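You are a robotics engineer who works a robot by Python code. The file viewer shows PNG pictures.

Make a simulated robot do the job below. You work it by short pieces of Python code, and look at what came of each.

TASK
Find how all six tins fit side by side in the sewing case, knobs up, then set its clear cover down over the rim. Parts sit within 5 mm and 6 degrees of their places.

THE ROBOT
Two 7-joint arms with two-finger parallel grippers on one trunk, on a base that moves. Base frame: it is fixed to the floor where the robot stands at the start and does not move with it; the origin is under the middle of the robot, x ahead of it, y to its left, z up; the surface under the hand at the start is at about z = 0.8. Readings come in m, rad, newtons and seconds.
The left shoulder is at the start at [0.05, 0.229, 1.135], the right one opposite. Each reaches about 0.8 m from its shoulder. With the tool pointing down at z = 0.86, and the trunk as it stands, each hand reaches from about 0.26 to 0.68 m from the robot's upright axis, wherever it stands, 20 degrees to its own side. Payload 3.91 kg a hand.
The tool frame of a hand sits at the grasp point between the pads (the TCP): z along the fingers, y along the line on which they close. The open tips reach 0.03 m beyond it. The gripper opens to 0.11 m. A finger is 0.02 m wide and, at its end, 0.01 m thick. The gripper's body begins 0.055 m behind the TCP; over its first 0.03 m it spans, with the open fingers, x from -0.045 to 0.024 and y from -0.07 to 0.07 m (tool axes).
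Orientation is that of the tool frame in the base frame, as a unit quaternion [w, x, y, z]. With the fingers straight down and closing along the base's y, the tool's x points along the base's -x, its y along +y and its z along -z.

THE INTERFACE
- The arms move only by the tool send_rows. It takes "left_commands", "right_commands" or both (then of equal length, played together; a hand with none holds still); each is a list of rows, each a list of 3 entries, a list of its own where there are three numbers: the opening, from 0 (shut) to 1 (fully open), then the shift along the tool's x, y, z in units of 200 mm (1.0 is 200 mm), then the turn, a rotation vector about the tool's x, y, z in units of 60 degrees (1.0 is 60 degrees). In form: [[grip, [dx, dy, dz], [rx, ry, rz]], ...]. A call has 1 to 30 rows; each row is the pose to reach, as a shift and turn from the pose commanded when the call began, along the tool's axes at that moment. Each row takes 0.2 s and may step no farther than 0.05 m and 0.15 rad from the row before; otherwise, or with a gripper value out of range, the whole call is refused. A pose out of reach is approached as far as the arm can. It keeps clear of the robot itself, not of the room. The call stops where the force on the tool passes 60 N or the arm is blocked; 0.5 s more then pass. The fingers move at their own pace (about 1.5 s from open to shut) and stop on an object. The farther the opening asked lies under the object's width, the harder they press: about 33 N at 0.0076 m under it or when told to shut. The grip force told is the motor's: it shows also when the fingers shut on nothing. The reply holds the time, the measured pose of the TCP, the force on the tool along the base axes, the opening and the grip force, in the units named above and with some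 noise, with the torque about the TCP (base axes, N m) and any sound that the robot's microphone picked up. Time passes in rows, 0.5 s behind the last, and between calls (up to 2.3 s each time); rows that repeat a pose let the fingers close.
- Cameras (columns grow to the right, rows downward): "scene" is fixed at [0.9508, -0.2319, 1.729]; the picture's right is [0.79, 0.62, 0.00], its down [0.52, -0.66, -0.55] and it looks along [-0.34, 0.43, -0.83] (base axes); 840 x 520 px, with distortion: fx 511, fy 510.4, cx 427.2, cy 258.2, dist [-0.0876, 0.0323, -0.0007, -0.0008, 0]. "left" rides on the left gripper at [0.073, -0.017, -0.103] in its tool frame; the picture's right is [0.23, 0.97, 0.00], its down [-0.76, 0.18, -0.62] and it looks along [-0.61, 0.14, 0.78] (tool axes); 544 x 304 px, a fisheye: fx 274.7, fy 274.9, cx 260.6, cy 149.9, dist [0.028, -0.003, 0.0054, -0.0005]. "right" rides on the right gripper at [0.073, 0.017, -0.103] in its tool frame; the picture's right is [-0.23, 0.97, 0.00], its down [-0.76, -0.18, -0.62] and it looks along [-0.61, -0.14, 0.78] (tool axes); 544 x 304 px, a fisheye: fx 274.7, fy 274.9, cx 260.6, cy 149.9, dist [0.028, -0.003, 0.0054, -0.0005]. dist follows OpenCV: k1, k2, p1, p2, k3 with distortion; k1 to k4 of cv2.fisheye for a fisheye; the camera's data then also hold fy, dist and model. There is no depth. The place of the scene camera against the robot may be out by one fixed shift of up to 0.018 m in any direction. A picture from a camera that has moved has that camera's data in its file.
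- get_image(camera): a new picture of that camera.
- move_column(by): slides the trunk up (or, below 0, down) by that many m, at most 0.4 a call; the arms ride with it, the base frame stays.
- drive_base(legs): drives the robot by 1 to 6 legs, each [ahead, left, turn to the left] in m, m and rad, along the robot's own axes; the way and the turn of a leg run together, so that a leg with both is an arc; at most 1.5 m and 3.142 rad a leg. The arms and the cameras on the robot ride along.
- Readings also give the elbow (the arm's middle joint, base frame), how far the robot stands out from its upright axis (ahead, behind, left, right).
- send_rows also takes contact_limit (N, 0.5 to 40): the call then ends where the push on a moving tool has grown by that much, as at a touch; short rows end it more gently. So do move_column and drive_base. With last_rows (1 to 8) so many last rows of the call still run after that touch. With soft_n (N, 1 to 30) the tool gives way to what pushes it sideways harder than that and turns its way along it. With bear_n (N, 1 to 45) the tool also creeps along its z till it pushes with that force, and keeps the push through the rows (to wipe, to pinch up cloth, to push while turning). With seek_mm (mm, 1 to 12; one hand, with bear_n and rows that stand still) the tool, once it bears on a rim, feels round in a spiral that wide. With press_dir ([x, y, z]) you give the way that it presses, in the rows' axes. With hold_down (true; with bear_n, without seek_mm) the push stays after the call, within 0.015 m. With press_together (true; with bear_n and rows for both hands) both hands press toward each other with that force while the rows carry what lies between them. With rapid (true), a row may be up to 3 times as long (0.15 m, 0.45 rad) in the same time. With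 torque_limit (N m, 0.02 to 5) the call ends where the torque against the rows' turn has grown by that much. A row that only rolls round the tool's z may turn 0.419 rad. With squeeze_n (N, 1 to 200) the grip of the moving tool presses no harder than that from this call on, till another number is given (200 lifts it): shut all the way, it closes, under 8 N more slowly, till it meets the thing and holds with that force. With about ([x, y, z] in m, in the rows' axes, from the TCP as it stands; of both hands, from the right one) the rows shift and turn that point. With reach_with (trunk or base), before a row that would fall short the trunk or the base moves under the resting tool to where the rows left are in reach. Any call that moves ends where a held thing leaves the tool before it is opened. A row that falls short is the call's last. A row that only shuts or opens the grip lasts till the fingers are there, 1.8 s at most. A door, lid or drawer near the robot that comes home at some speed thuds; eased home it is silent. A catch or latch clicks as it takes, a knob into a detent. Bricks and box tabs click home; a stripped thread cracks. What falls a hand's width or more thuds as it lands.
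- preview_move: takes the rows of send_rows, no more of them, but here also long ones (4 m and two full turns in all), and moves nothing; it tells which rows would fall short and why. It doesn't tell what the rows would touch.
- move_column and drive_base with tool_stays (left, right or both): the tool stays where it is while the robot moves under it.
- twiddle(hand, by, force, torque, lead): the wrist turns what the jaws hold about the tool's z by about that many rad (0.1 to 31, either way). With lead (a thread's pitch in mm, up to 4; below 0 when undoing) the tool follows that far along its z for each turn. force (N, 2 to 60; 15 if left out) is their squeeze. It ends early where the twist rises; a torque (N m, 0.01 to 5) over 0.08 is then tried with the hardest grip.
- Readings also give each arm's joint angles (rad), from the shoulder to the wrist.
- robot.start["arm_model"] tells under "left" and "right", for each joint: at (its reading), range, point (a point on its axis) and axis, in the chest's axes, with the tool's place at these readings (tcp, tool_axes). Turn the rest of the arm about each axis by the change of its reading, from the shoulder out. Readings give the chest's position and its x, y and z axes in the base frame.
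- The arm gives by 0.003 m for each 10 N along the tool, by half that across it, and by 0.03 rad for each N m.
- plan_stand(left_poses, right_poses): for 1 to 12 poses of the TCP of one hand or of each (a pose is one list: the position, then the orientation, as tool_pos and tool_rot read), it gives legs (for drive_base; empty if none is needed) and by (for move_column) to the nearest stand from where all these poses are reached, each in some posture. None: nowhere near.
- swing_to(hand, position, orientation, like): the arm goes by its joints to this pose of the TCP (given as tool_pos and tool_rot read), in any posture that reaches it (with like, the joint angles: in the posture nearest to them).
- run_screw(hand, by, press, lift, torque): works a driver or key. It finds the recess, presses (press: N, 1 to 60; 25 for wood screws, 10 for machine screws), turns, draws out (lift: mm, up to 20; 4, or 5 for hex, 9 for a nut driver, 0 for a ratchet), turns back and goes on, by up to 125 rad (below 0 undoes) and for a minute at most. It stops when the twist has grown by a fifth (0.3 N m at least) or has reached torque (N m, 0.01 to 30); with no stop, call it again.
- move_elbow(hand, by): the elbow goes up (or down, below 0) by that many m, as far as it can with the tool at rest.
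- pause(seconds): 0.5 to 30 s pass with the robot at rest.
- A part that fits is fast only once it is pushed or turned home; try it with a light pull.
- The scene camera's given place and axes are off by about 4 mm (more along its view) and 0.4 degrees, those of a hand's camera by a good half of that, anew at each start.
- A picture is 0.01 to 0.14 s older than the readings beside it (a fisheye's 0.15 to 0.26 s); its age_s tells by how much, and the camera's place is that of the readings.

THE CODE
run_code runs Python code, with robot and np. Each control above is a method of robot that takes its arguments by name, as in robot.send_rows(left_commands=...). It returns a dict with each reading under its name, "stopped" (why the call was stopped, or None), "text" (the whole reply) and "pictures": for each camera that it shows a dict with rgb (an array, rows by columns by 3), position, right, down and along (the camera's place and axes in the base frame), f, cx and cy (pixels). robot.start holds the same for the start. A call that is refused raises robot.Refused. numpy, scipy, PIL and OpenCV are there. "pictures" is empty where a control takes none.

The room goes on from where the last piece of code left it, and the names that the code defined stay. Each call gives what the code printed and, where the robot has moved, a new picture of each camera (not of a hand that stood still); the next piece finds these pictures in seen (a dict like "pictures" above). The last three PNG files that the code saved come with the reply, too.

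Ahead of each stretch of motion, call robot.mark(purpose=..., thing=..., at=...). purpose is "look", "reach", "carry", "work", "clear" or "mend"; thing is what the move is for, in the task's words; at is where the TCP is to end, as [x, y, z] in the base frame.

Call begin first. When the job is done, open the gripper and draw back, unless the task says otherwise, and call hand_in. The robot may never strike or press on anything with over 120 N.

Request:
begin()

```text
The code runs in /workdir/runs/start0.
time: 0.0
left_tool_pos: [0.4344, 0.2969, 1.0864]
left_tool_rot: [0.0, 0.0, 1.0, 0.0]
left_ft_force: [-0.7, 0.3, 0.0]
left_torque: [-0.01, 0.03, -0.02]
left_grip_width: 0.1104
left_grasp_force: 0.0
left_joint angles: [-0.597, 2.271, 0.728, 1.784, 2.122, -1.457, 0.625]
left_elbow: [0.1796, 0.4547, 1.3021]
right_tool_pos: [0.4795, -0.0347, 1.044]
right_tool_rot: [0.0, 0.0, 1.0, 0.0]
right_ft_force: [-0.3, 0.1, 0.1]
right_torque: [0.02, 0.01, 0.01]
right_grip_width: 0.1099
right_grasp_force: 0.0
right_joint angles: [1.731, 0.298, -1.475, 1.459, -1.433, 1.73, -1.962]
right_elbow: [0.3473, -0.2999, 1.188]
trunk travel left (down, up): [-0.355, 0.148]
robot x, y, heading: [0.0001, -0.0012, -0.001]
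stands out: [0.524, 0.295, 0.532, 0.363]
chest position: [0.0012, 0.0003, 1.1354]
chest axes: [[1.0, 0.0, 0.0], [0.0, 1.0, 0.0], [0.0, 0.0, 1.0]]
at 0 s; pictures: scene, right, left
```

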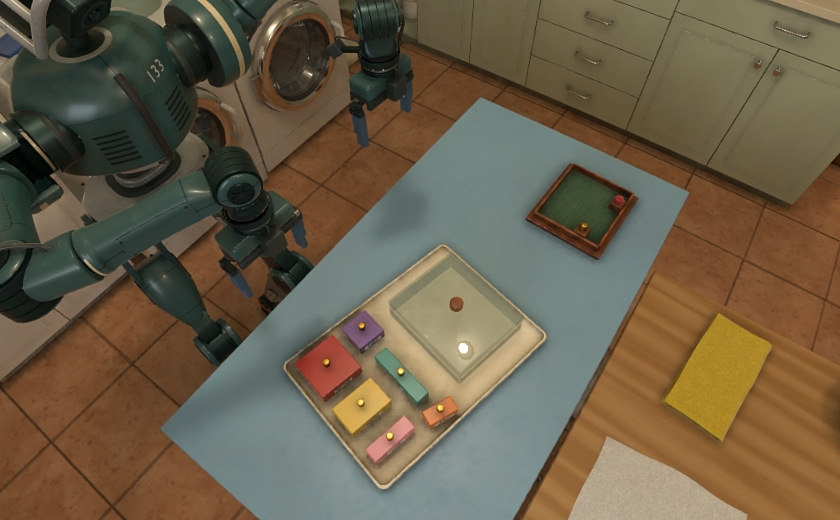

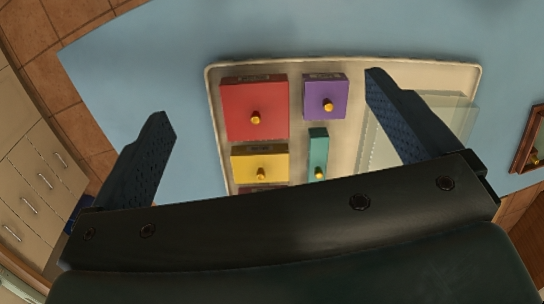

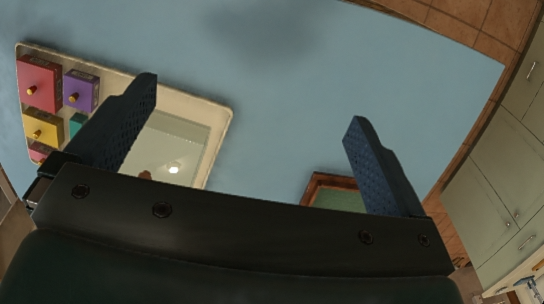

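```python
from PIL import Image
import cv2
S=robot.start
print(S.keys())
P=S['pictures']
for k,v in P.items():
    print(k,{a:(b if a!='rgb' else b.shape) for a,b in v.items()})
def crop(img,box,s,name):
    im=Image.fromarray(img).crop(box)
    im=im.resize((im.width*s,im.height*s),Image.BICUBIC); im.save(name)
crop(P['scene']['rgb'],(510,150,650,270),8,'a.png')
crop(P['scene']['rgb'],(275,295,475,495),6,'b.png')
crop(P['scene']['rgb'],(375,235,555,395),6,'c.png')
print(S['arm_model'])
```

```text
dict_keys(['stopped', 'text', 'time', 'left_tool_pos', 'left_tool_rot', 'left_ft_force', 'left_torque', 'left_grip_width', 'left_grasp_force', 'left_joint angles', 'left_elbow', 'right_tool_pos', 'right_tool_rot', 'right_ft_force', 'right_torque', 'right_grip_width', 'right_grasp_force', 'right_joint angles', 'right_elbow', 'trunk travel left (down, up)', 'robot x, y, heading', 'stands out', 'chest position', 'chest axes', 'pictures', 'arm_model'])
scene {'position': array([ 0.9508, -0.2319,  1.729 ]), 'right': array([0.7869, 0.617 , 0.    ]), 'down': array([ 0.5151, -0.657 , -0.5505]), 'along': array([-0.3397,  0.4332, -0.8348]), 'f': 511.0, 'cx': 427.2, 'cy': 258.2, 'fy': 510.4, 'dist': array([-0.0876,  0.0323, -0.0007, -0.0008,  0.    ]), 'model': 'radial', 'age_s': 0.041, 'rgb': (520, 840, 3)}
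right {'position': array([ 0.4069, -0.0186,  1.149 ]), 'right': array([ 0.226 ,  0.9741, -0.0016]), 'down': array([ 0.762 , -0.1759,  0.6233]), 'along': array([ 0.6068, -0.1421, -0.782 ]), 'f': 274.7, 'cx': 260.6, 'cy': 149.9, 'fy': 274.9, 'dist': array([ 0.028 , -0.003 ,  0.0054, -0.0005]), 'model': 'fisheye', 'age_s': 0.206, 'rgb': (304, 544, 3)}
left {'position': array([0.3604, 0.2796, 1.1907]), 'right': array([-2.263e-01,  9.741e-01, -5.000e-04]), 'down': array([0.7614, 0.1773, 0.6236]), 'along': array([ 0.6075,  0.1408, -0.7818]), 'f': 274.7, 'cx': 260.6, 'cy': 149.9, 'fy': 274.9, 'dist': array([ 0.028 , -0.003 ,  0.0054, -0.0005]), 'model': 'fisheye', 'age_s': 0.245, 'rgb': (304, 544, 3)}
{'left': {'at': [-0.59708, 2.27155, 0.72693, 1.78442, 2.12284, -1.45752, 0.62448], 'range': [[-1.15192, 2.96706], [-0.40143, 2.56563], [-2.56563, 2.56563], [0.03491, 2.51327], [-2.86234, 2.86234], [-2.00713, 2.00713], [-3.00197, 3.00197]], 'point': [[0.05, 0.1646, 0.0], [0.05, 0.229, 0.0], [0.0837, 0.3001, 0.0496], [0.1804, 0.4574, 0.1653], [0.2687, 0.4148, 0.1649], [0.4332, 0.2963, 0.1418], [0.4332, 0.2963, 0.0868]], 'axis': [[0.0, -1.0, 0.0], [0.827, 0.0, -0.5622], [-0.3625, -0.7644, -0.5332], [0.2285, 0.4817, -0.846], [-0.8062, 0.5808, 0.1129], [-0.5845, -0.8114, -0.0001], [-0.0002, 0.0, 1.0]], 'slides': [False, False, False, False, False, False, False], 'tcp': [0.4332, 0.2963, -0.0482], 'tool_axes': [[-1.0, -0.0002, -0.0002], [-0.0002, 1.0, 0.0], [0.0002, 0.0, -1.0]]}, 'right': {'at': [1.73154, 0.29845, -1.47445, 1.45944, -1.43222, 1.72892, -1.96227], 'range': [[-1.15192, 2.96706], [-0.40143, 2.56563], [-2.56563, 2.56563], [0.03491, 2.51327], [-2.86234, 2.86234], [-2.00713, 2.00713], [-3.00197, 3.00197]], 'point': [[0.05, -0.1646, 0.0], [0.05, -0.229, 0.0], [0.1377, -0.2563, 0.0142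], [0.3479, -0.3011, 0.0503], [0.4022, -0.2214, 0.0682], [0.4791, -0.0352, 0.1004], [0.4791, -0.0352, 0.0454]], 'axis': [[0.0, -1.0, 0.0], [0.1601, 0.0, -0.9871], [0.9435, -0.294, 0.153], [-0.1873, -0.0919, 0.978], [0.3766, 0.9128, 0.1579], [-0.9244, 0.3814, 0.0], [0.0001, 0.0004, -1.0]], 'slides': [False, False, False, False, False, False, False], 'tcp': [0.4791, -0.0352, -0.0896], 'tool_axes': [[-1.0, -0.0001, -0.0001], [-0.0001, 1.0, 0.0004], [0.0001, 0.0004, -1.0]]}}
at 0 s; pictures: a.png, b.png, c.png
```

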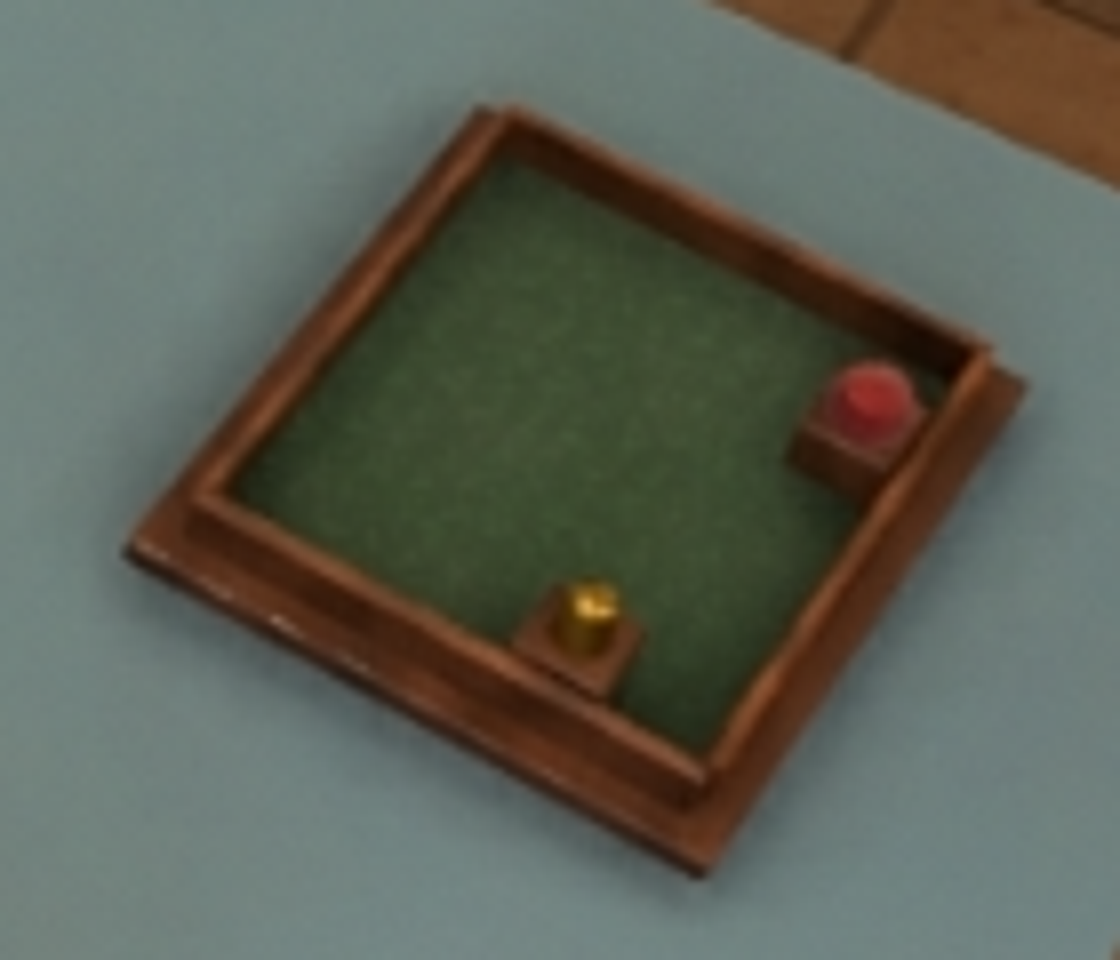

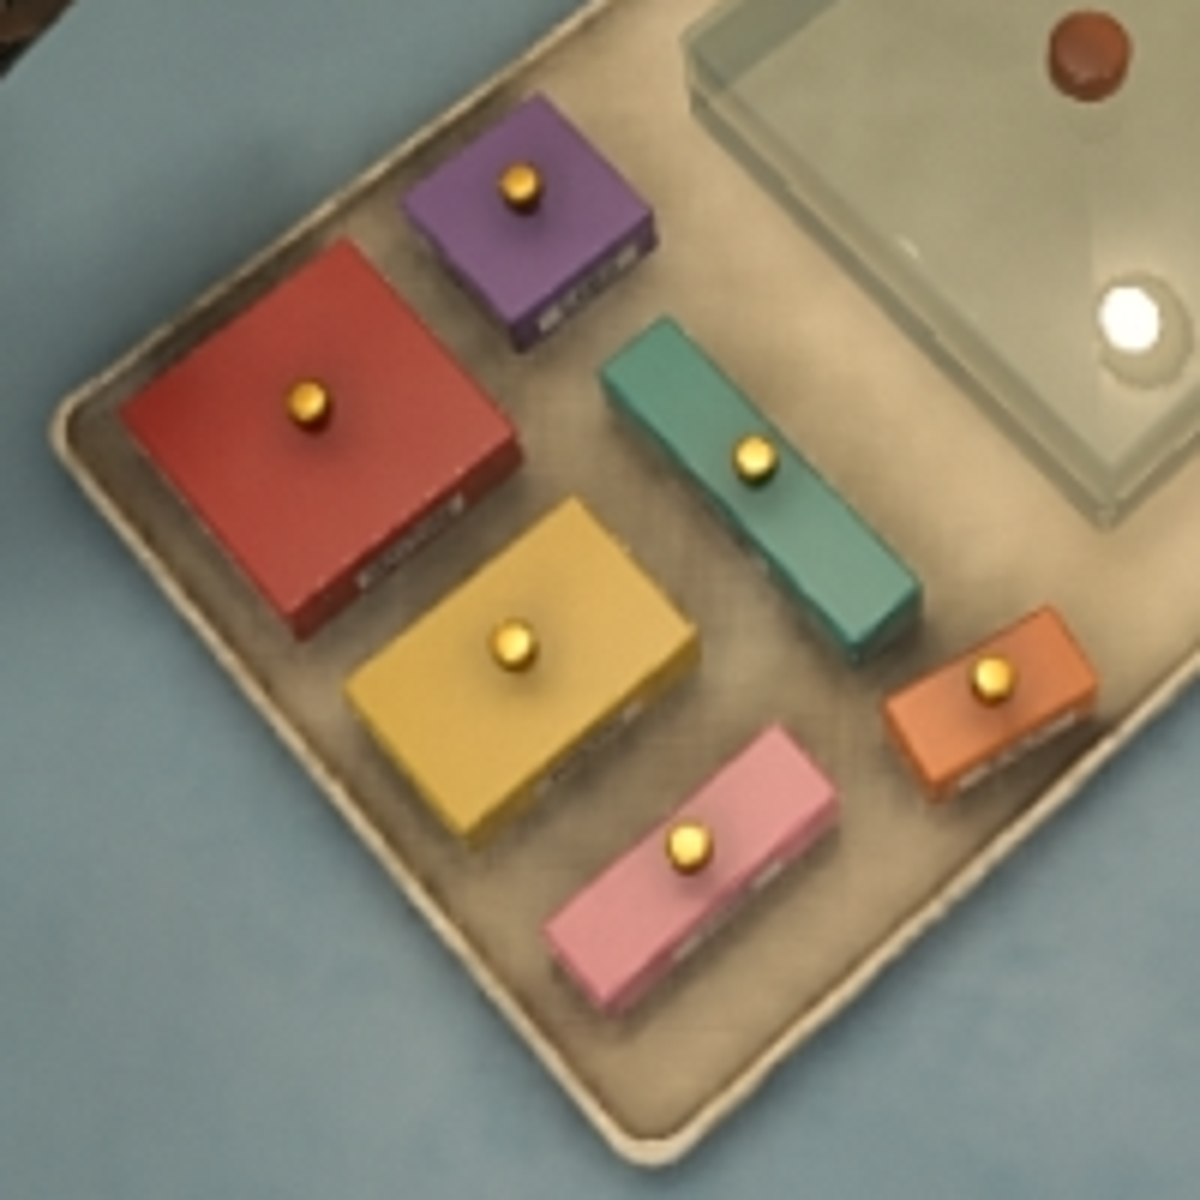

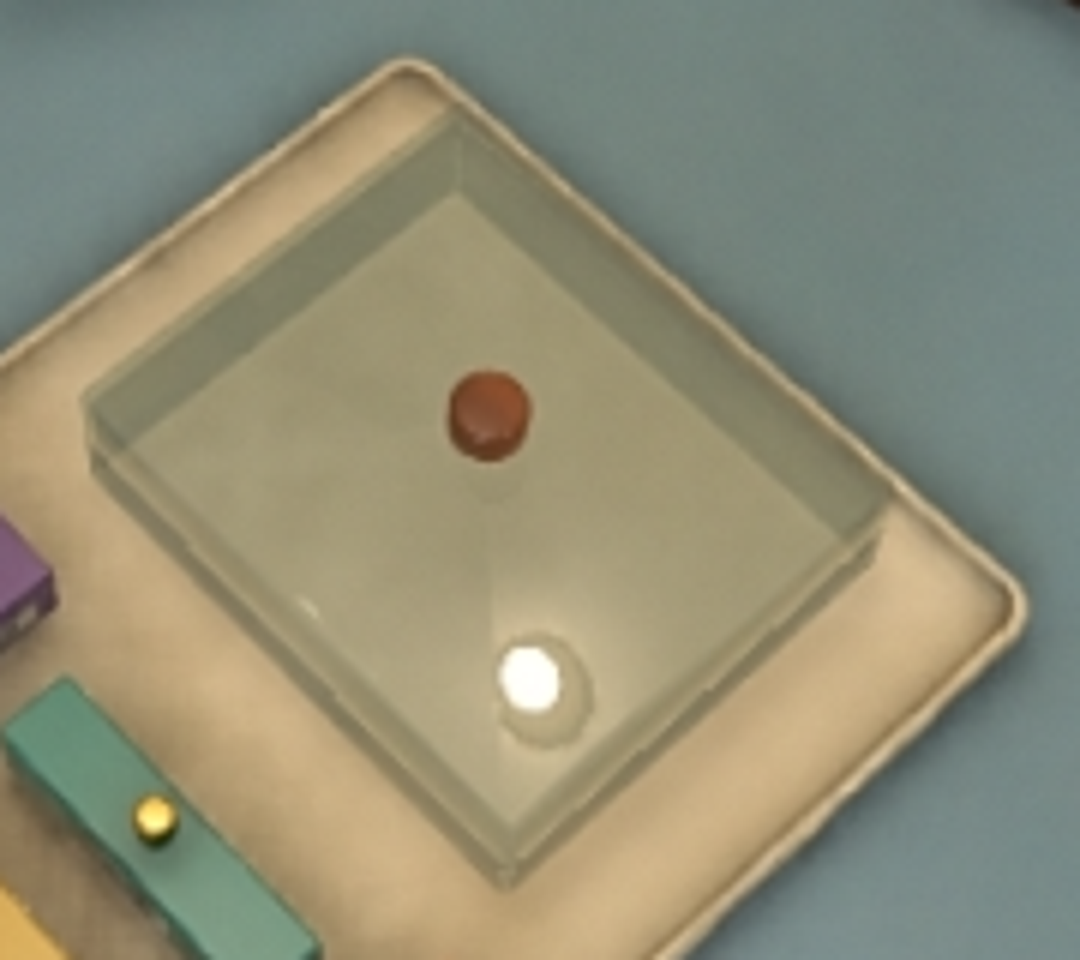

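```python
from scipy.spatial.transform import Rotation as Rot
from scipy.optimize import least_squares
def Rcam(c):
    M=np.array([c['right'],c['down'],c['along']]).T
    U,_,Vt=np.linalg.svd(M); return U@Vt
def Kof(c): return np.array([[c['f'],0,c['cx']],[0,c['fy'],c['cy']],[0,0,1.]])
def proj(c,X):
    X=np.atleast_2d(np.asarray(X,float)); Xc=(X-c['position'])@Rcam(c)
    x=Xc[:,0]/Xc[:,2]; y=Xc[:,1]/Xc[:,2]; d=c['dist']
    if c['model']=='fisheye':
        r=np.hypot(Xc[:,0],Xc[:,1])+1e-12; th=np.arctan2(r,Xc[:,2])
        td=th*(1+d[0]*th**2+d[1]*th**4+d[2]*th**6+d[3]*th**8)
        u=td*Xc[:,0]/r; v=td*Xc[:,1]/r
    else:
        r2=x*x+y*y; k=1+d[0]*r2+d[1]*r2**2+d[4]*r2**3
        u=x*k+2*d[2]*x*y+d[3]*(r2+2*x*x); v=y*k+d[2]*(r2+2*y*y)+2*d[3]*x*y
    return np.c_[c['f']*u+c['cx'],c['fy']*v+c['cy']]
def ray(c,uv):
    uv=np.atleast_2d(np.asarray(uv,float)).reshape(-1,1,2)
    if c['model']=='fisheye':
        n=cv2.fisheye.undistortPoints(uv,Kof(c),np.array(c['dist'],float)).reshape(-1,2)
    else:
        n=cv2.undistortPoints(uv,Kof(c),np.array(c['dist'],float)).reshape(-1,2)
    d=np.c_[n,np.ones(len(n))]@Rcam(c).T
    return d/np.linalg.norm(d,axis=1)[:,None]
def onz(c,uv,z):
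    d=ray(c,uv); t=(z-c['position'][2])/d[:,2]
    return c['position']+d*t[:,None]
def tri(obs):
    A=np.zeros((3,3));b=np.zeros(3)
    for c,uv in obs:
        d=ray(c,uv)[0]; M=np.eye(3)-np.outer(d,d); A+=M; b+=M@c['position']
    X=np.linalg.solve(A,b)
    return X,[np.round(proj(c,X)[0]-uv,1) for c,uv in obs]
def avg(cam,n=8):
    L=[robot.get_image(camera=cam)['pictures'][cam] for i in range(n)]
    c=dict(L[-1]); c['rgb']=np.clip(np.mean([l['rgb'].astype(float) for l in L],0)+.5,0,255).astype(np.uint8)
    for k in ['position','right','down','along']: c[k]=np.mean([l[k] for l in L],0)
    return c
sc0=avg('scene',12); r0=avg('right',12); l0=avg('left',12)
def ortho(c,z,x0,x1,y0,y1,res=0.0003):
    # picture: up = +x, left = +y
    xs=np.arange(x1,x0,-res); ys=np.arange(y1,y0,-res)
    YY,XX=np.meshgrid(ys,xs)
    uv=proj(c,np.c_[XX.ravel(),YY.ravel(),np.full(XX.size,z)]).astype(np.float32)
    return cv2.remap(c['rgb'],uv[:,0].reshape(XX.shape),uv[:,1].reshape(XX.shape),cv2.INTER_CUBIC)
crop(r0['rgb'],(195,45,395,205),6,'a.png')
crop(l0['rgb'],(0,30,140,180),7,'b.png')
crop(sc0['rgb'],(510,150,650,270),8,'c.png')
print(r0['position'],l0['position'])
for n,s,r,l in [('red',(326,361.5),(255,120),(29,91)),('pur',(361.3,325.3),(328,107),(72,98)),('yel',(360.3,402),(260,176),(35,135))]:
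    print(n,tri([(sc0,s),(r0,r)]),tri([(r0,r),(l0,l)]))
```

```text
[ 0.4069 -0.0186  1.149 ] [0.3604 0.2796 1.1907]
red (array([ 0.58822168, -0.06858002,  0.85199719]), [array([ 0., -0.]), array([-0.1, -0. ])]) (array([ 0.58688063, -0.0681362 ,  0.85419008]), [array([-0., -0.]), array([-0.,  0.])])
pur (array([0.58959721, 0.0258945 , 0.8515231 ]), [array([-0.1,  0.1]), array([0.1, 0. ])]) (array([0.58816797, 0.02541786, 0.85335956]), [array([-0. , -0.2]), array([-0. ,  0.1])])
yel (array([ 0.68746488, -0.08535725,  0.85025319]), [array([ 0.1, -0.1]), array([-0.2, -0. ])]) (array([ 0.68472331, -0.08449482,  0.85309069]), [array([-0. , -0.1]), array([-0. ,  0.1])])
at 0 s; pictures: a.png, b.png, c.png
```

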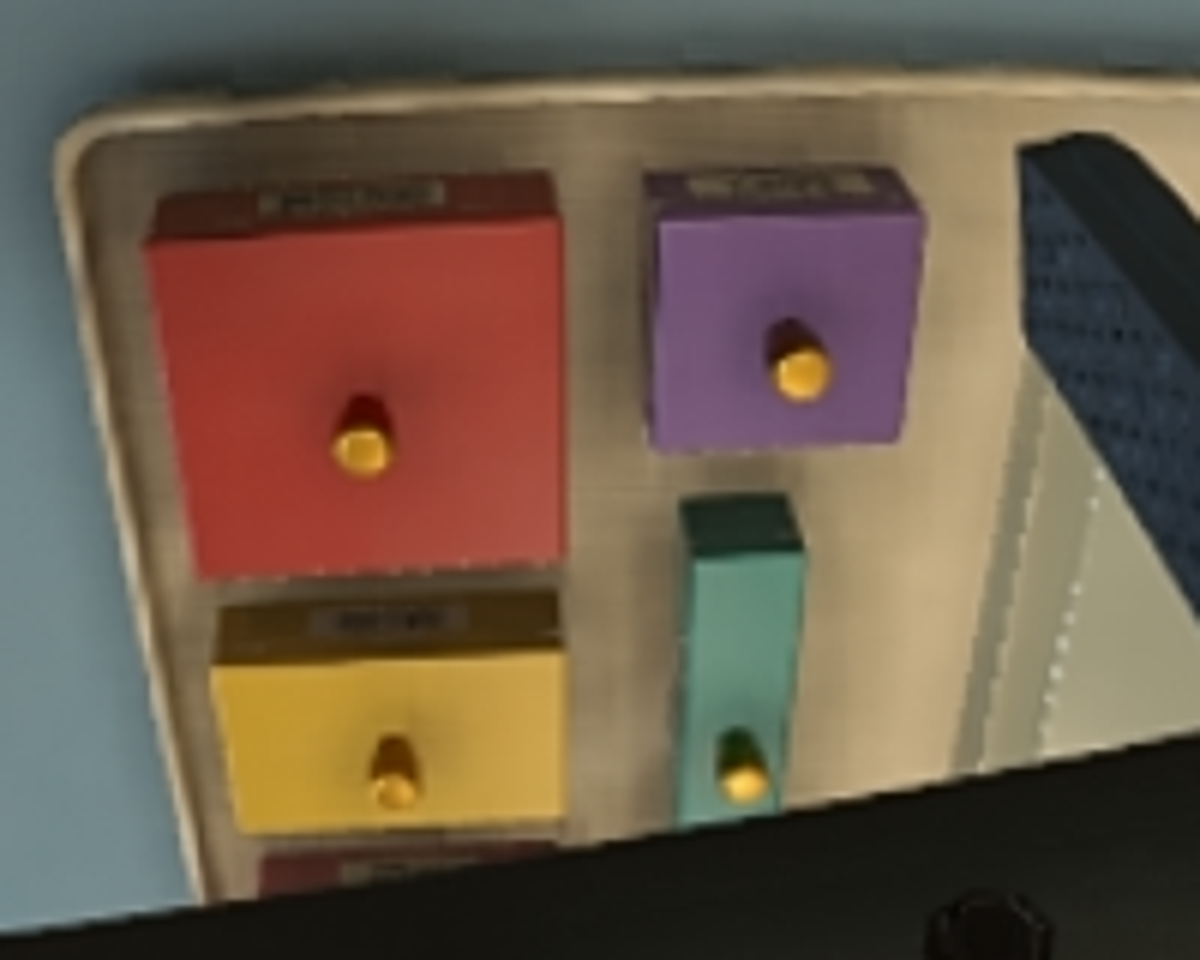

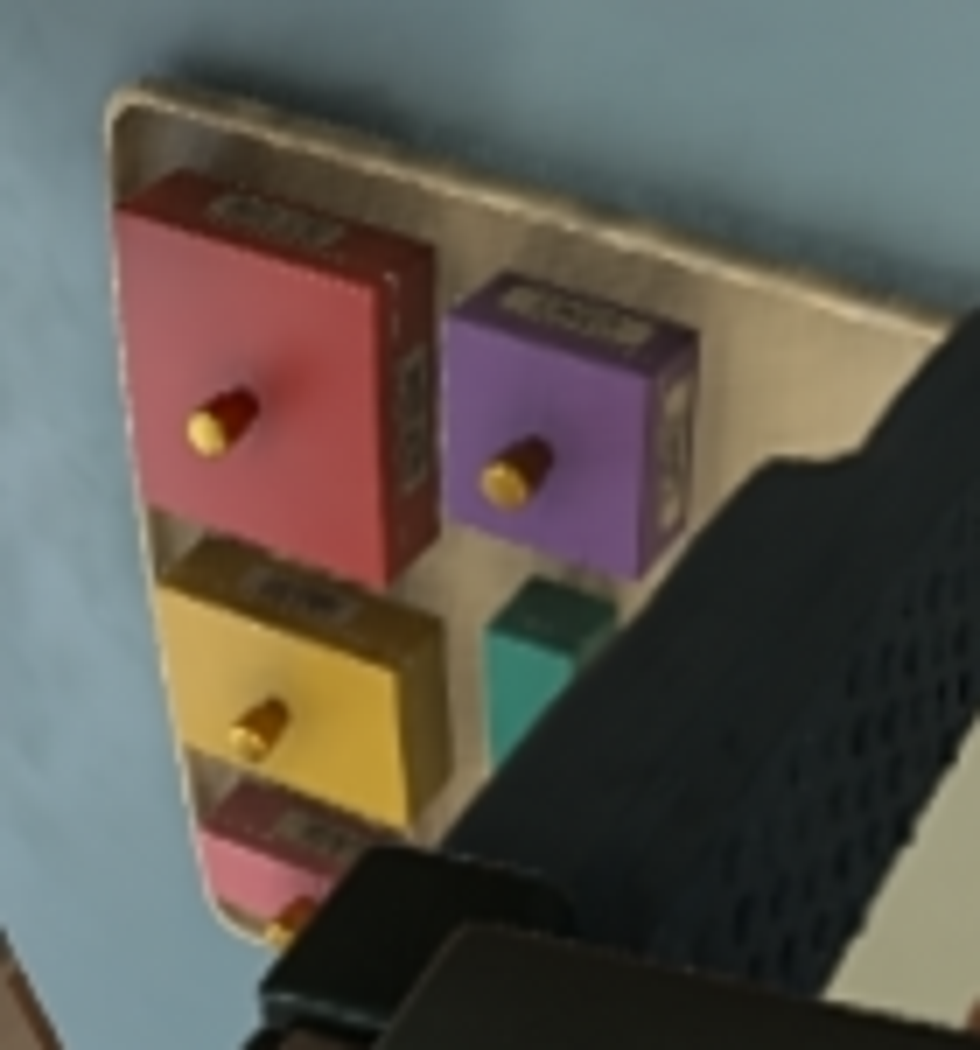

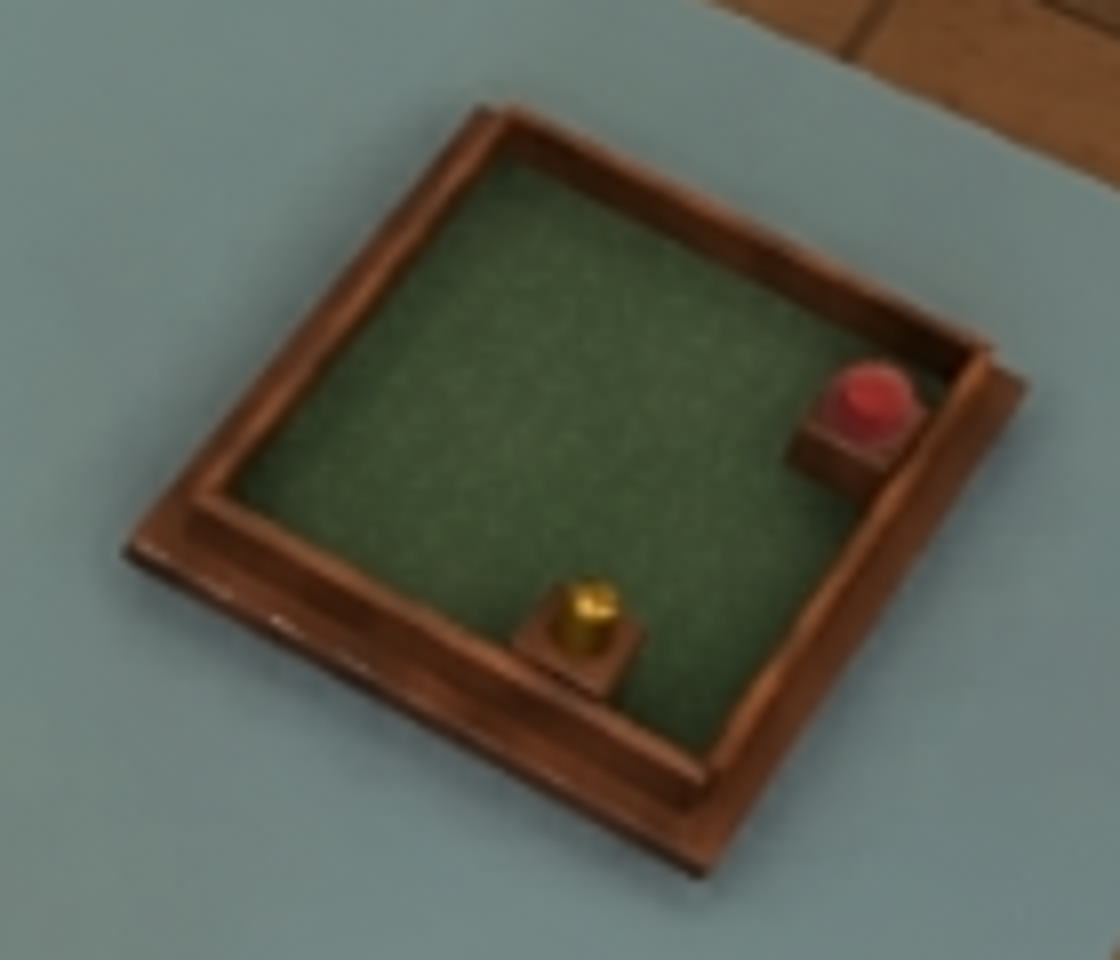

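```python
def cp(p,o,s): return np.array(o)+(np.array(p,float)+.5)/s-.5
sT={'red':[(120,411),(345,238),(518,433),(290,614)],
'pur':[(402,205),(538,93),(655,212),(516,322)],
'yel':[(345,688),(573,496),(699,630),(464,832)],
'teal':[(600,372),(665,315),(920,585),(852,645)],
'org':[(884,707),(1048,605),(1099,680),(931,784)],
'pink':[(545,931),(778,723),(838,792),(605,1002)]}
sT={k:cp(v,(275,295),6) for k,v in sT.items()}
rT={'red':[(147,243),(560,215),(566,556),(202,580)],'pur':[(659,220),(924,212),(897,441),(652,450)],'yel':[(212,664),(565,652),(566,820),(241,832)]}
rT={k:cp(v,(195,45),6) for k,v in rT.items()}
for k in rT:
    for a,b in zip(sT[k],rT[k]): print(k,tri([(sc0,a),(r0,b)]))
for k in sT:
    X=onz(sc0,sT[k],0.832)
    e=[X[(i+1)%4]-X[i] for i in range(4)]
    print(k,X.mean(0).round(4),[round(np.linalg.norm(v)*1000,1) for v in e],[round(np.degrees(np.arctan2(v[1],v[0])),1) for v in e])
print('red bottom',tri([(r0,cp((553,172),(195,45),6)),(l0,cp((435,245),(0,30),7))]), 'top',tri([(r0,cp((560,215),(195,45),6)),(l0,cp((378,287),(0,30),7))]))
crop(r0['rgb'],(484,85,544,195),9,'a.png')
crop(l0['rgb'],(290,160,380,220),10,'b.png')
Image.fromarray(ortho(sc0,0.825,0.55,0.85,0.42,0.72)).save('c.png')
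print(onz(sc0,[(582,208)],0.82))
```

```text
red (array([ 0.53743987, -0.10373397,  0.83445442]), [array([ 0.4, -0.1]), array([-0.5, -0.1])])
red (array([ 0.5512251 , -0.01782557,  0.83437268]), [array([ 0., -0.]), array([-0., -0.])])
red (array([ 0.63853183, -0.03189691,  0.83313108]), [array([ 0.2, -0.1]), array([-0.3, -0. ])])
red (array([ 0.62433434, -0.11756012,  0.83531071]), [array([ 0.2, -0.1]), array([-0.3, -0. ])])
pur (array([0.55710274, 0.00234342, 0.83329423]), [array([ 0., -0.]), array([-0.1, -0. ])])
pur (array([0.56515515, 0.05897781, 0.83504511]), [array([-0.1,  0.1]), array([0.2, 0. ])])
pur (array([0.6228898 , 0.05008881, 0.83374115]), [array([-0.2,  0.3]), array([0.5, 0. ])])
pur (array([ 0.61334315, -0.0063534 ,  0.83399374]), [array([-0.4,  0.3]), array([0.7, 0.1])])
yel (array([ 0.65183171, -0.12350336,  0.83278359]), [array([ 0.1, -0.1]), array([-0.2, -0. ])])
yel (array([ 0.66595922, -0.03695267,  0.83497399]), [array([ 0.2, -0.2]), array([-0.3, -0. ])])
yel (array([ 0.72321559, -0.04567528,  0.83583579]), [array([ 0.1, -0. ]), array([-0.1, -0. ])])
yel (array([ 0.70865815, -0.13290307,  0.83498081]), [array([ 0.2, -0.1]), array([-0.3, -0. ])])
red [ 0.5868 -0.0677  0.832 ] [np.float64(87.8), np.float64(89.1), np.float64(86.8), np.float64(88.0)] [np.float64(80.7), np.float64(-9.5), np.float64(-100.0), np.float64(171.1)]
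pur [0.5888 0.0273 0.832 ] [np.float64(58.0), np.float64(59.1), np.float64(57.0), np.float64(56.7)] [np.float64(82.8), np.float64(-8.6), np.float64(-99.6), np.float64(172.5)]
yel [ 0.6866 -0.0846  0.832 ] [np.float64(87.9), np.float64(57.9), np.float64(89.2), np.float64(57.0)] [np.float64(81.2), np.float64(-8.2), np.float64(-99.4), np.float64(170.5)]
teal [0.7048 0.0028 0.832 ] [np.float64(27.4), np.float64(119.0), np.float64(27.4), np.float64(117.9)] [np.float64(82.8), np.float64(-9.4), np.float64(-99.5), np.float64(170.6)]
org [ 0.8024 -0.0065  0.832 ] [np.float64(57.9), np.float64(27.2), np.float64(58.5), np.float64(26.6)] [np.float64(70.4), np.float64(-19.4), np.float64(-110.2), np.float64(159.3)]
pink [ 0.7648 -0.098   0.832 ] [np.float64(88.4), np.float64(27.0), np.float64(87.8), np.float64(26.6)] [np.float64(81.0), np.float64(-10.5), np.float64(-99.3), np.float64(170.9)]
red bottom (array([ 0.55101538, -0.01731419,  0.81315977]), [array([0.1, 0.4]), array([ 0. , -0.3])]) top (array([ 0.55107212, -0.01769965,  0.83679798]), [array([0.2, 0.7]), array([ 0. , -0.5])])
[[0.77588302 0.56852767 0.82      ]]
at 0 s; pictures: a.png, b.png, c.png
```

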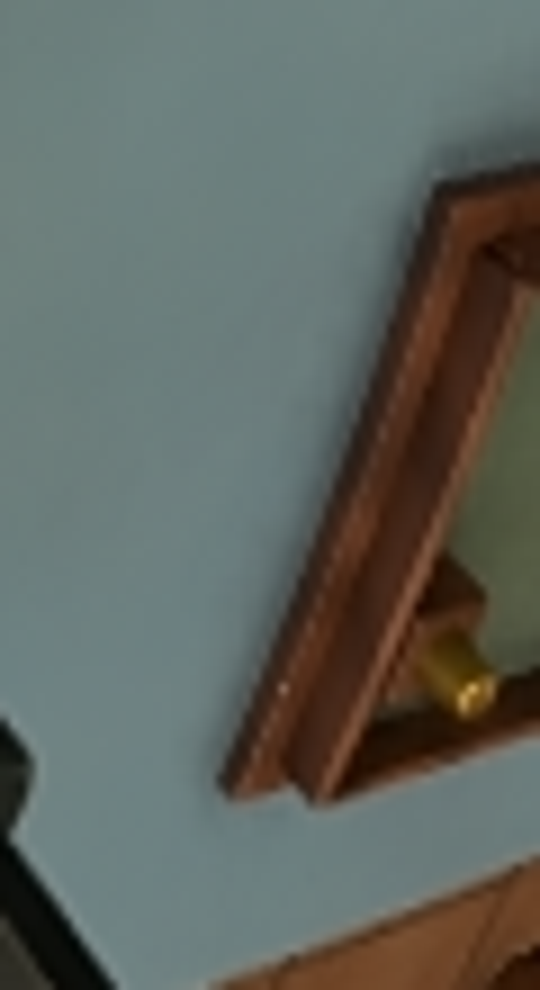

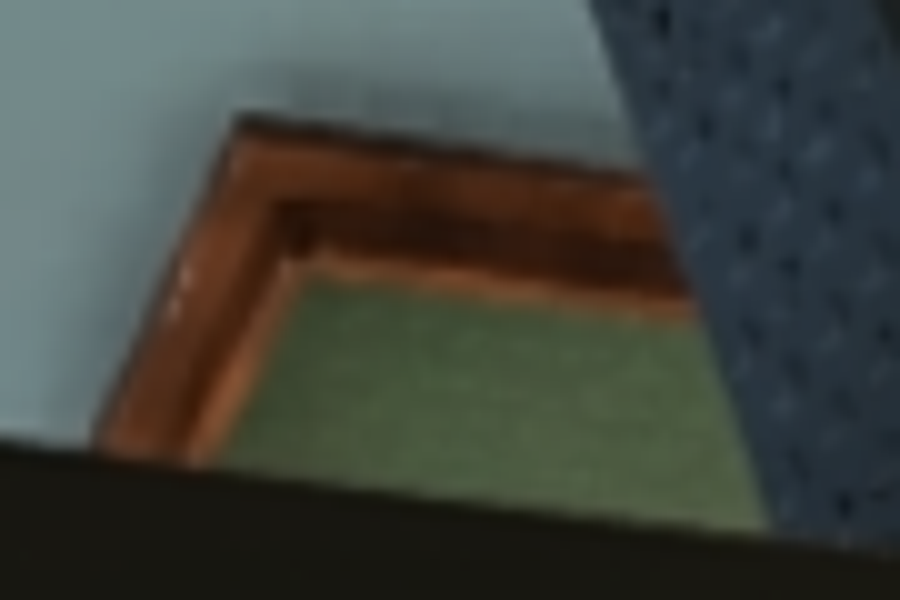

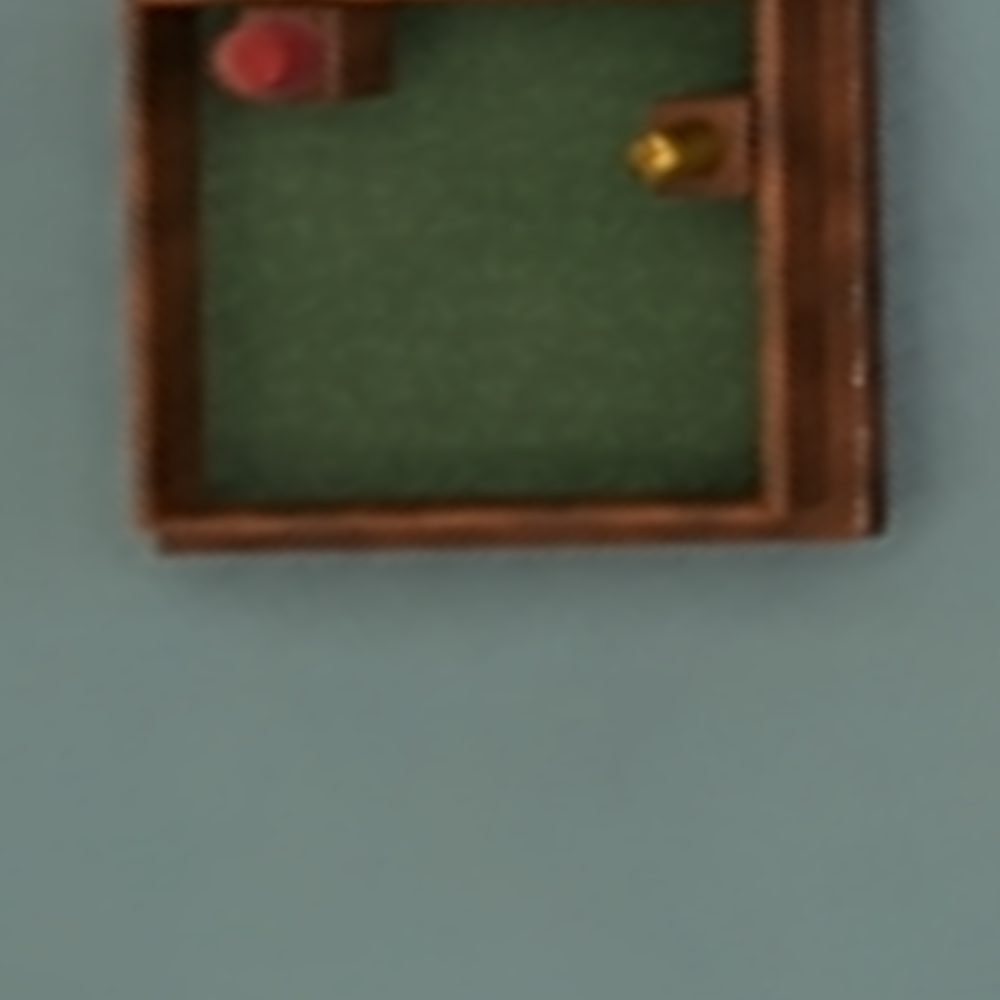

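```python
o=(510,150)
print('rim near-right',tri([(sc0,cp((195,497),o,8)),(l0,cp((283,257),(290,160),10))]))
print('base near-right top',tri([(sc0,cp((127,543),o,8)),(l0,cp((240,130),(290,160),10))]),tri([(sc0,cp((127,543),o,8)),(r0,cp((448,203),(484,85),9))]))
print('rim far-right',tri([(sc0,cp((712,788),o,8)),(r0,cp((312,803),(484,85),9))]))
print('thimble top',tri([(sc0,cp((596,598),o,8)),(r0,cp((476,695),(484,85),9))]))
def grid(im,x0,x1,y0,y1,res,step=0.01):
    im=im.copy()
    for x in np.arange(np.ceil(x0/step)*step,x1,step):
        r=int(round((x1-x)/res)); cv2.line(im,(0,r),(12,r),(255,255,255),1); cv2.putText(im,'%.2f'%x,(14,r+4),0,0.4,(255,255,255),1)
    for y in np.arange(np.ceil(y0/step)*step,y1,step):
        r=int(round((y1-y)/res)); cv2.line(im,(r,0),(r,12),(255,255,255),1); cv2.putText(im,'%d'%round(y*100),(r-8,26),0,0.4,(255,255,255),1)
    return im
Image.fromarray(grid(ortho(sc0,0.825,0.63,0.93,0.42,0.72),0.63,0.93,0.42,0.72,0.0003)).save('a.png')
Image.fromarray(grid(ortho(sc0,0.855,0.55,0.88,0.0,0.33),0.55,0.88,0.0,0.33,0.0003)).save('b.png')
Image.fromarray(grid(ortho(sc0,0.80,0.2,1.1,-0.45,0.9,0.001),0.2,1.1,-0.45,0.9,0.001,0.05)).save('c.png')
```

```text
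rim near-right (array([0.69820174, 0.47255441, 0.83510864]), [array([-1.2,  1.4]), array([1.7, 1.4])])
base near-right top (array([0.68588182, 0.46211402, 0.81512792]), [array([-1.3,  1.4]), array([1.7, 1.4])]) (array([0.68585972, 0.46865377, 0.81021111]), [array([-0.1,  0.9]), array([ 1. , -0.1])])
rim far-right (array([0.85955268, 0.48619584, 0.82634607]), [array([-0.,  0.]), array([0., 0.])])
thimble top (array([0.80747846, 0.5044414 , 0.84816644]), [array([-0.1,  0.5]), array([ 0.5, -0. ])])
at 0 s; pictures: a.png, b.png, c.png
```

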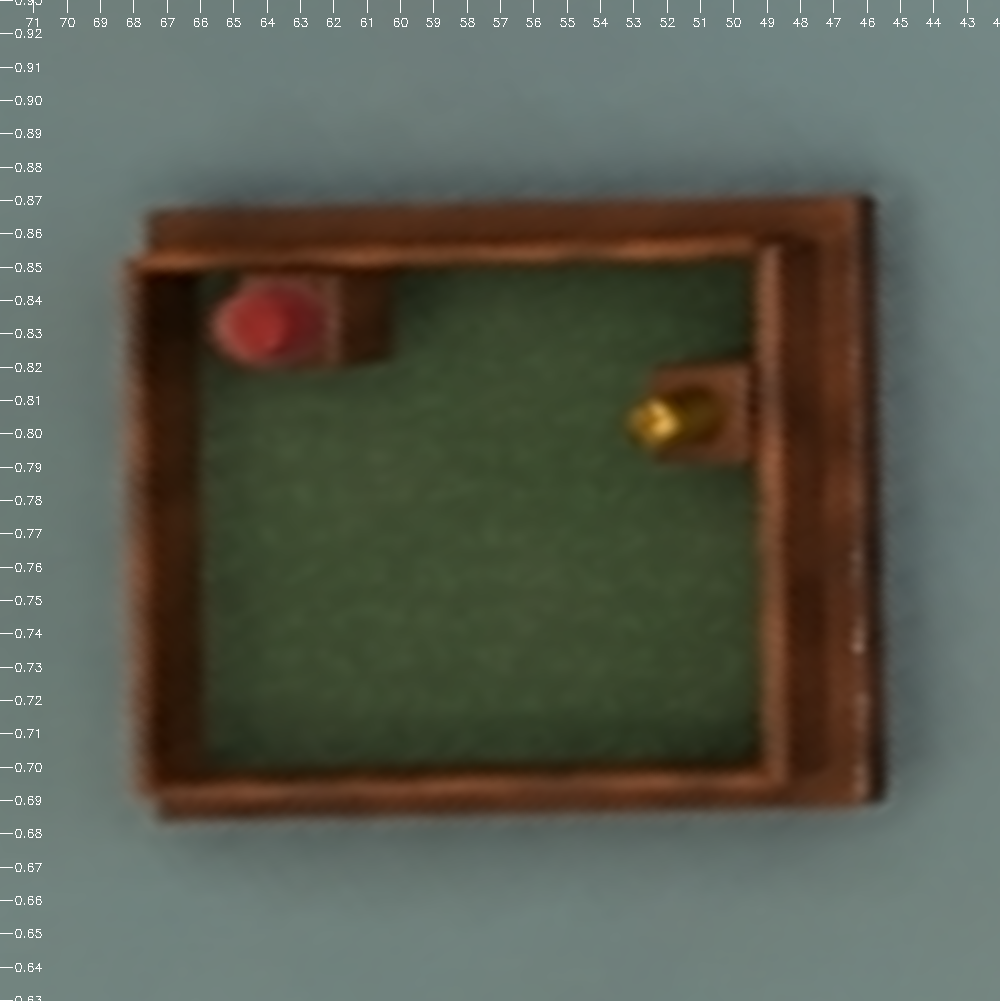

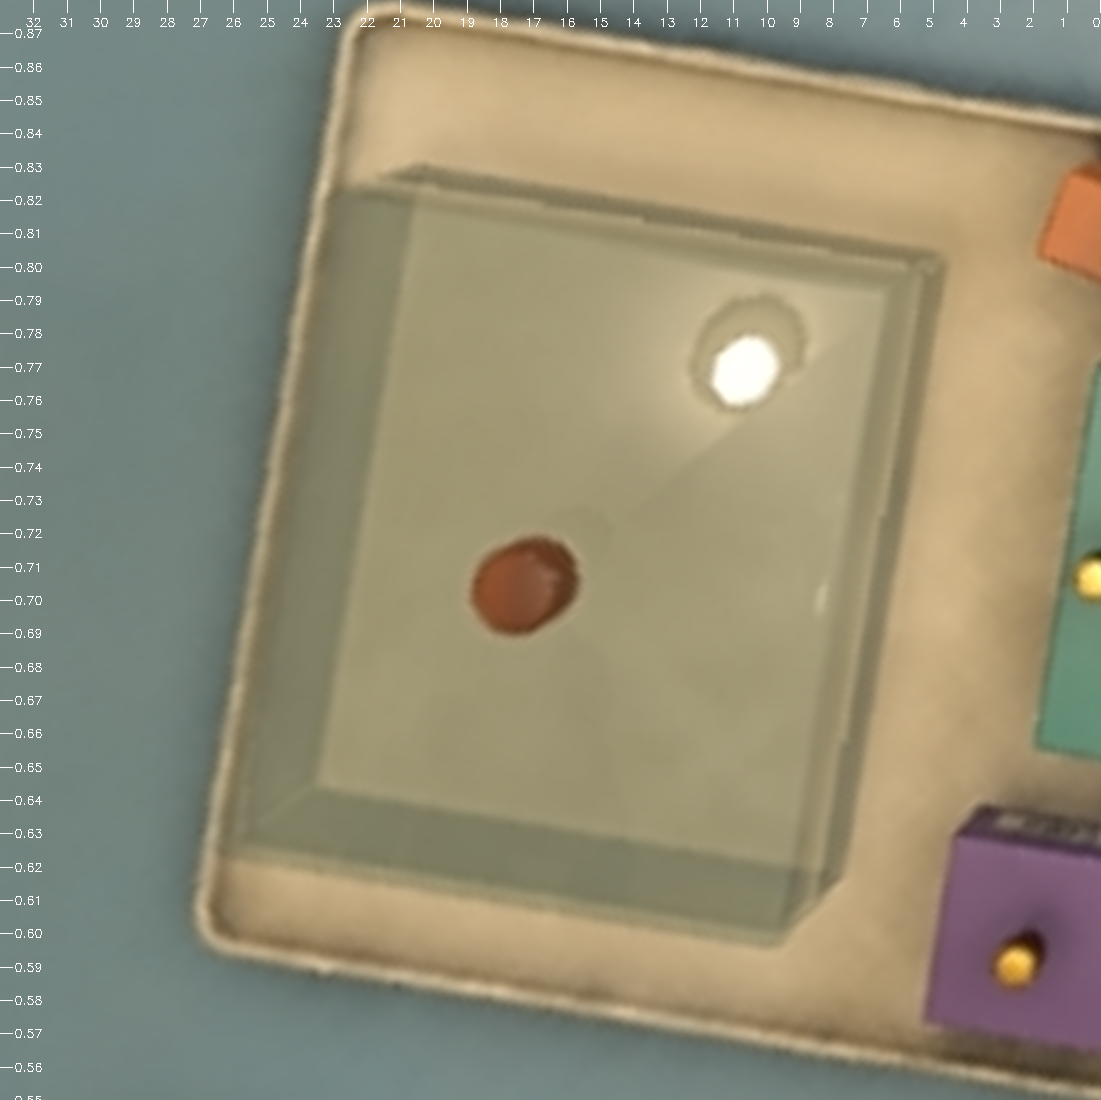

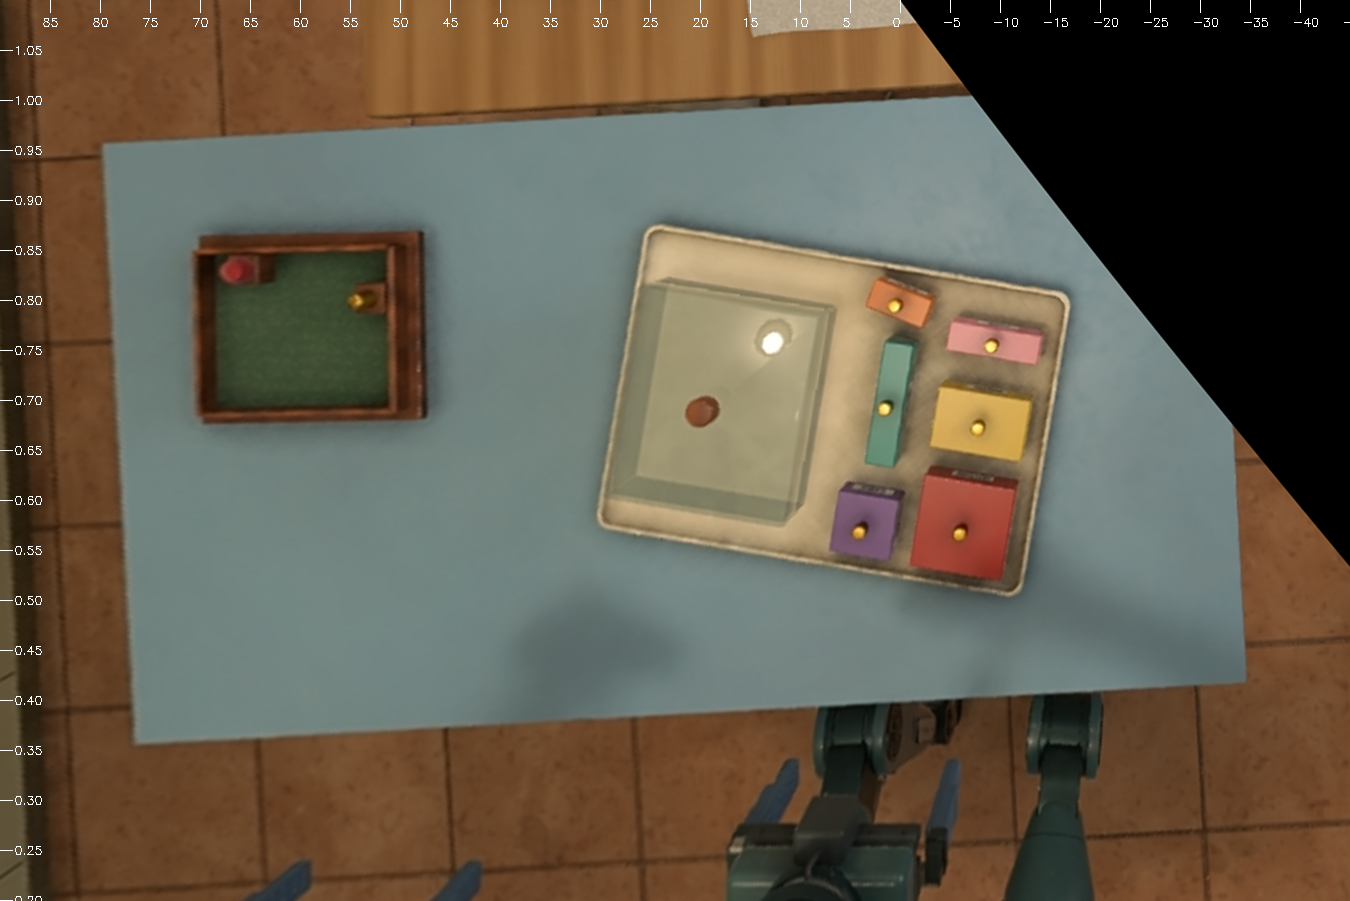

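```python
dims={'red':(3,3),'pur':(2,2),'yel':(2,3),'teal':(4,1),'org':(1,2),'pink':(1,3)}
def solve(occ,left,cur,out):
    free=[(r,c) for r in range(5) for c in range(6) if (r,c) not in occ]
    if not free: out.append(dict(cur)); return
    r,c=free[0]
    for k in left:
        for h,w in {dims[k],dims[k][::-1]}:
            cells={(r+i,c+j) for i in range(h) for j in range(w)}
            if r+h<=5 and c+w<=6 and not cells&occ:
                solve(occ|cells,left-{k},{**cur,k:(r,c,h,w)},out)
sol=[]; solve({(0,1),(1,5)},set(dims),{},sol)
for s in sol: print(s)
def Rdown(yaw,tilt=0):
    return Rot.from_euler('z',yaw,degrees=True)*Rot.from_euler('y',180-tilt,degrees=True)
def q_of(R):
    q=R.as_quat(); return [float(q[3]),float(q[0]),float(q[1]),float(q[2])]
def R_of(q): return Rot.from_quat([q[1],q[2],q[3],q[0]])
def pose(x,y,z,yaw,tilt=0): return [x,y,z]+q_of(Rdown(yaw,tilt))
z=0.865
ps=[pose(.587,-.068,z,-9),pose(.687,-.085,z,-9),pose(.705,.003,z,-45),pose(.802,-.007,z,-20),pose(.765,-.098,z,-45),
    pose(.745,.535,z,1),pose(.73,.63,z,1),pose(.836,.55,z,55),pose(.806,.66,z,55),pose(.806,.55,z,1)]
print(robot.plan_stand(left_poses=ps))
print(robot.plan_stand(right_poses=ps))
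print(robot.plan_stand(left_poses=ps[:5]))
print(robot.plan_stand(left_poses=ps[5:]))
crop(sc0['rgb'],(0,0,440,440),3,'a.png')
```

```text
{'pink': (0, 0, 3, 1), 'teal': (0, 2, 1, 4), 'pur': (1, 1, 2, 2), 'org': (1, 3, 1, 2), 'red': (2, 3, 3, 3), 'yel': (3, 0, 2, 3)}
{'stopped': None, 'text': 'legs: None\nby: None', 'legs': None, 'by': None, 'pictures': {}}
{'stopped': None, 'text': 'legs: None\nby: None', 'legs': None, 'by': None, 'pictures': {}}
{'stopped': None, 'text': 'legs: [[0.075, -0.075, 0.0], [0.0, 0.0, -1.047]]\nby: 0.0', 'legs': [[0.075, -0.075, 0.0], [0.0, 0.0, -1.047]], 'by': 0.0, 'pictures': {}}
{'stopped': None, 'text': 'legs: [[0.075, 0.375, 0.0], [0.0, 0.0, -1.047]]\nby: -0.1', 'legs': [[0.075, 0.375, 0.0], [0.0, 0.0, -1.047]], 'by': -0.1, 'pictures': {}}
at 0 s; pictures: scene, a.png
```

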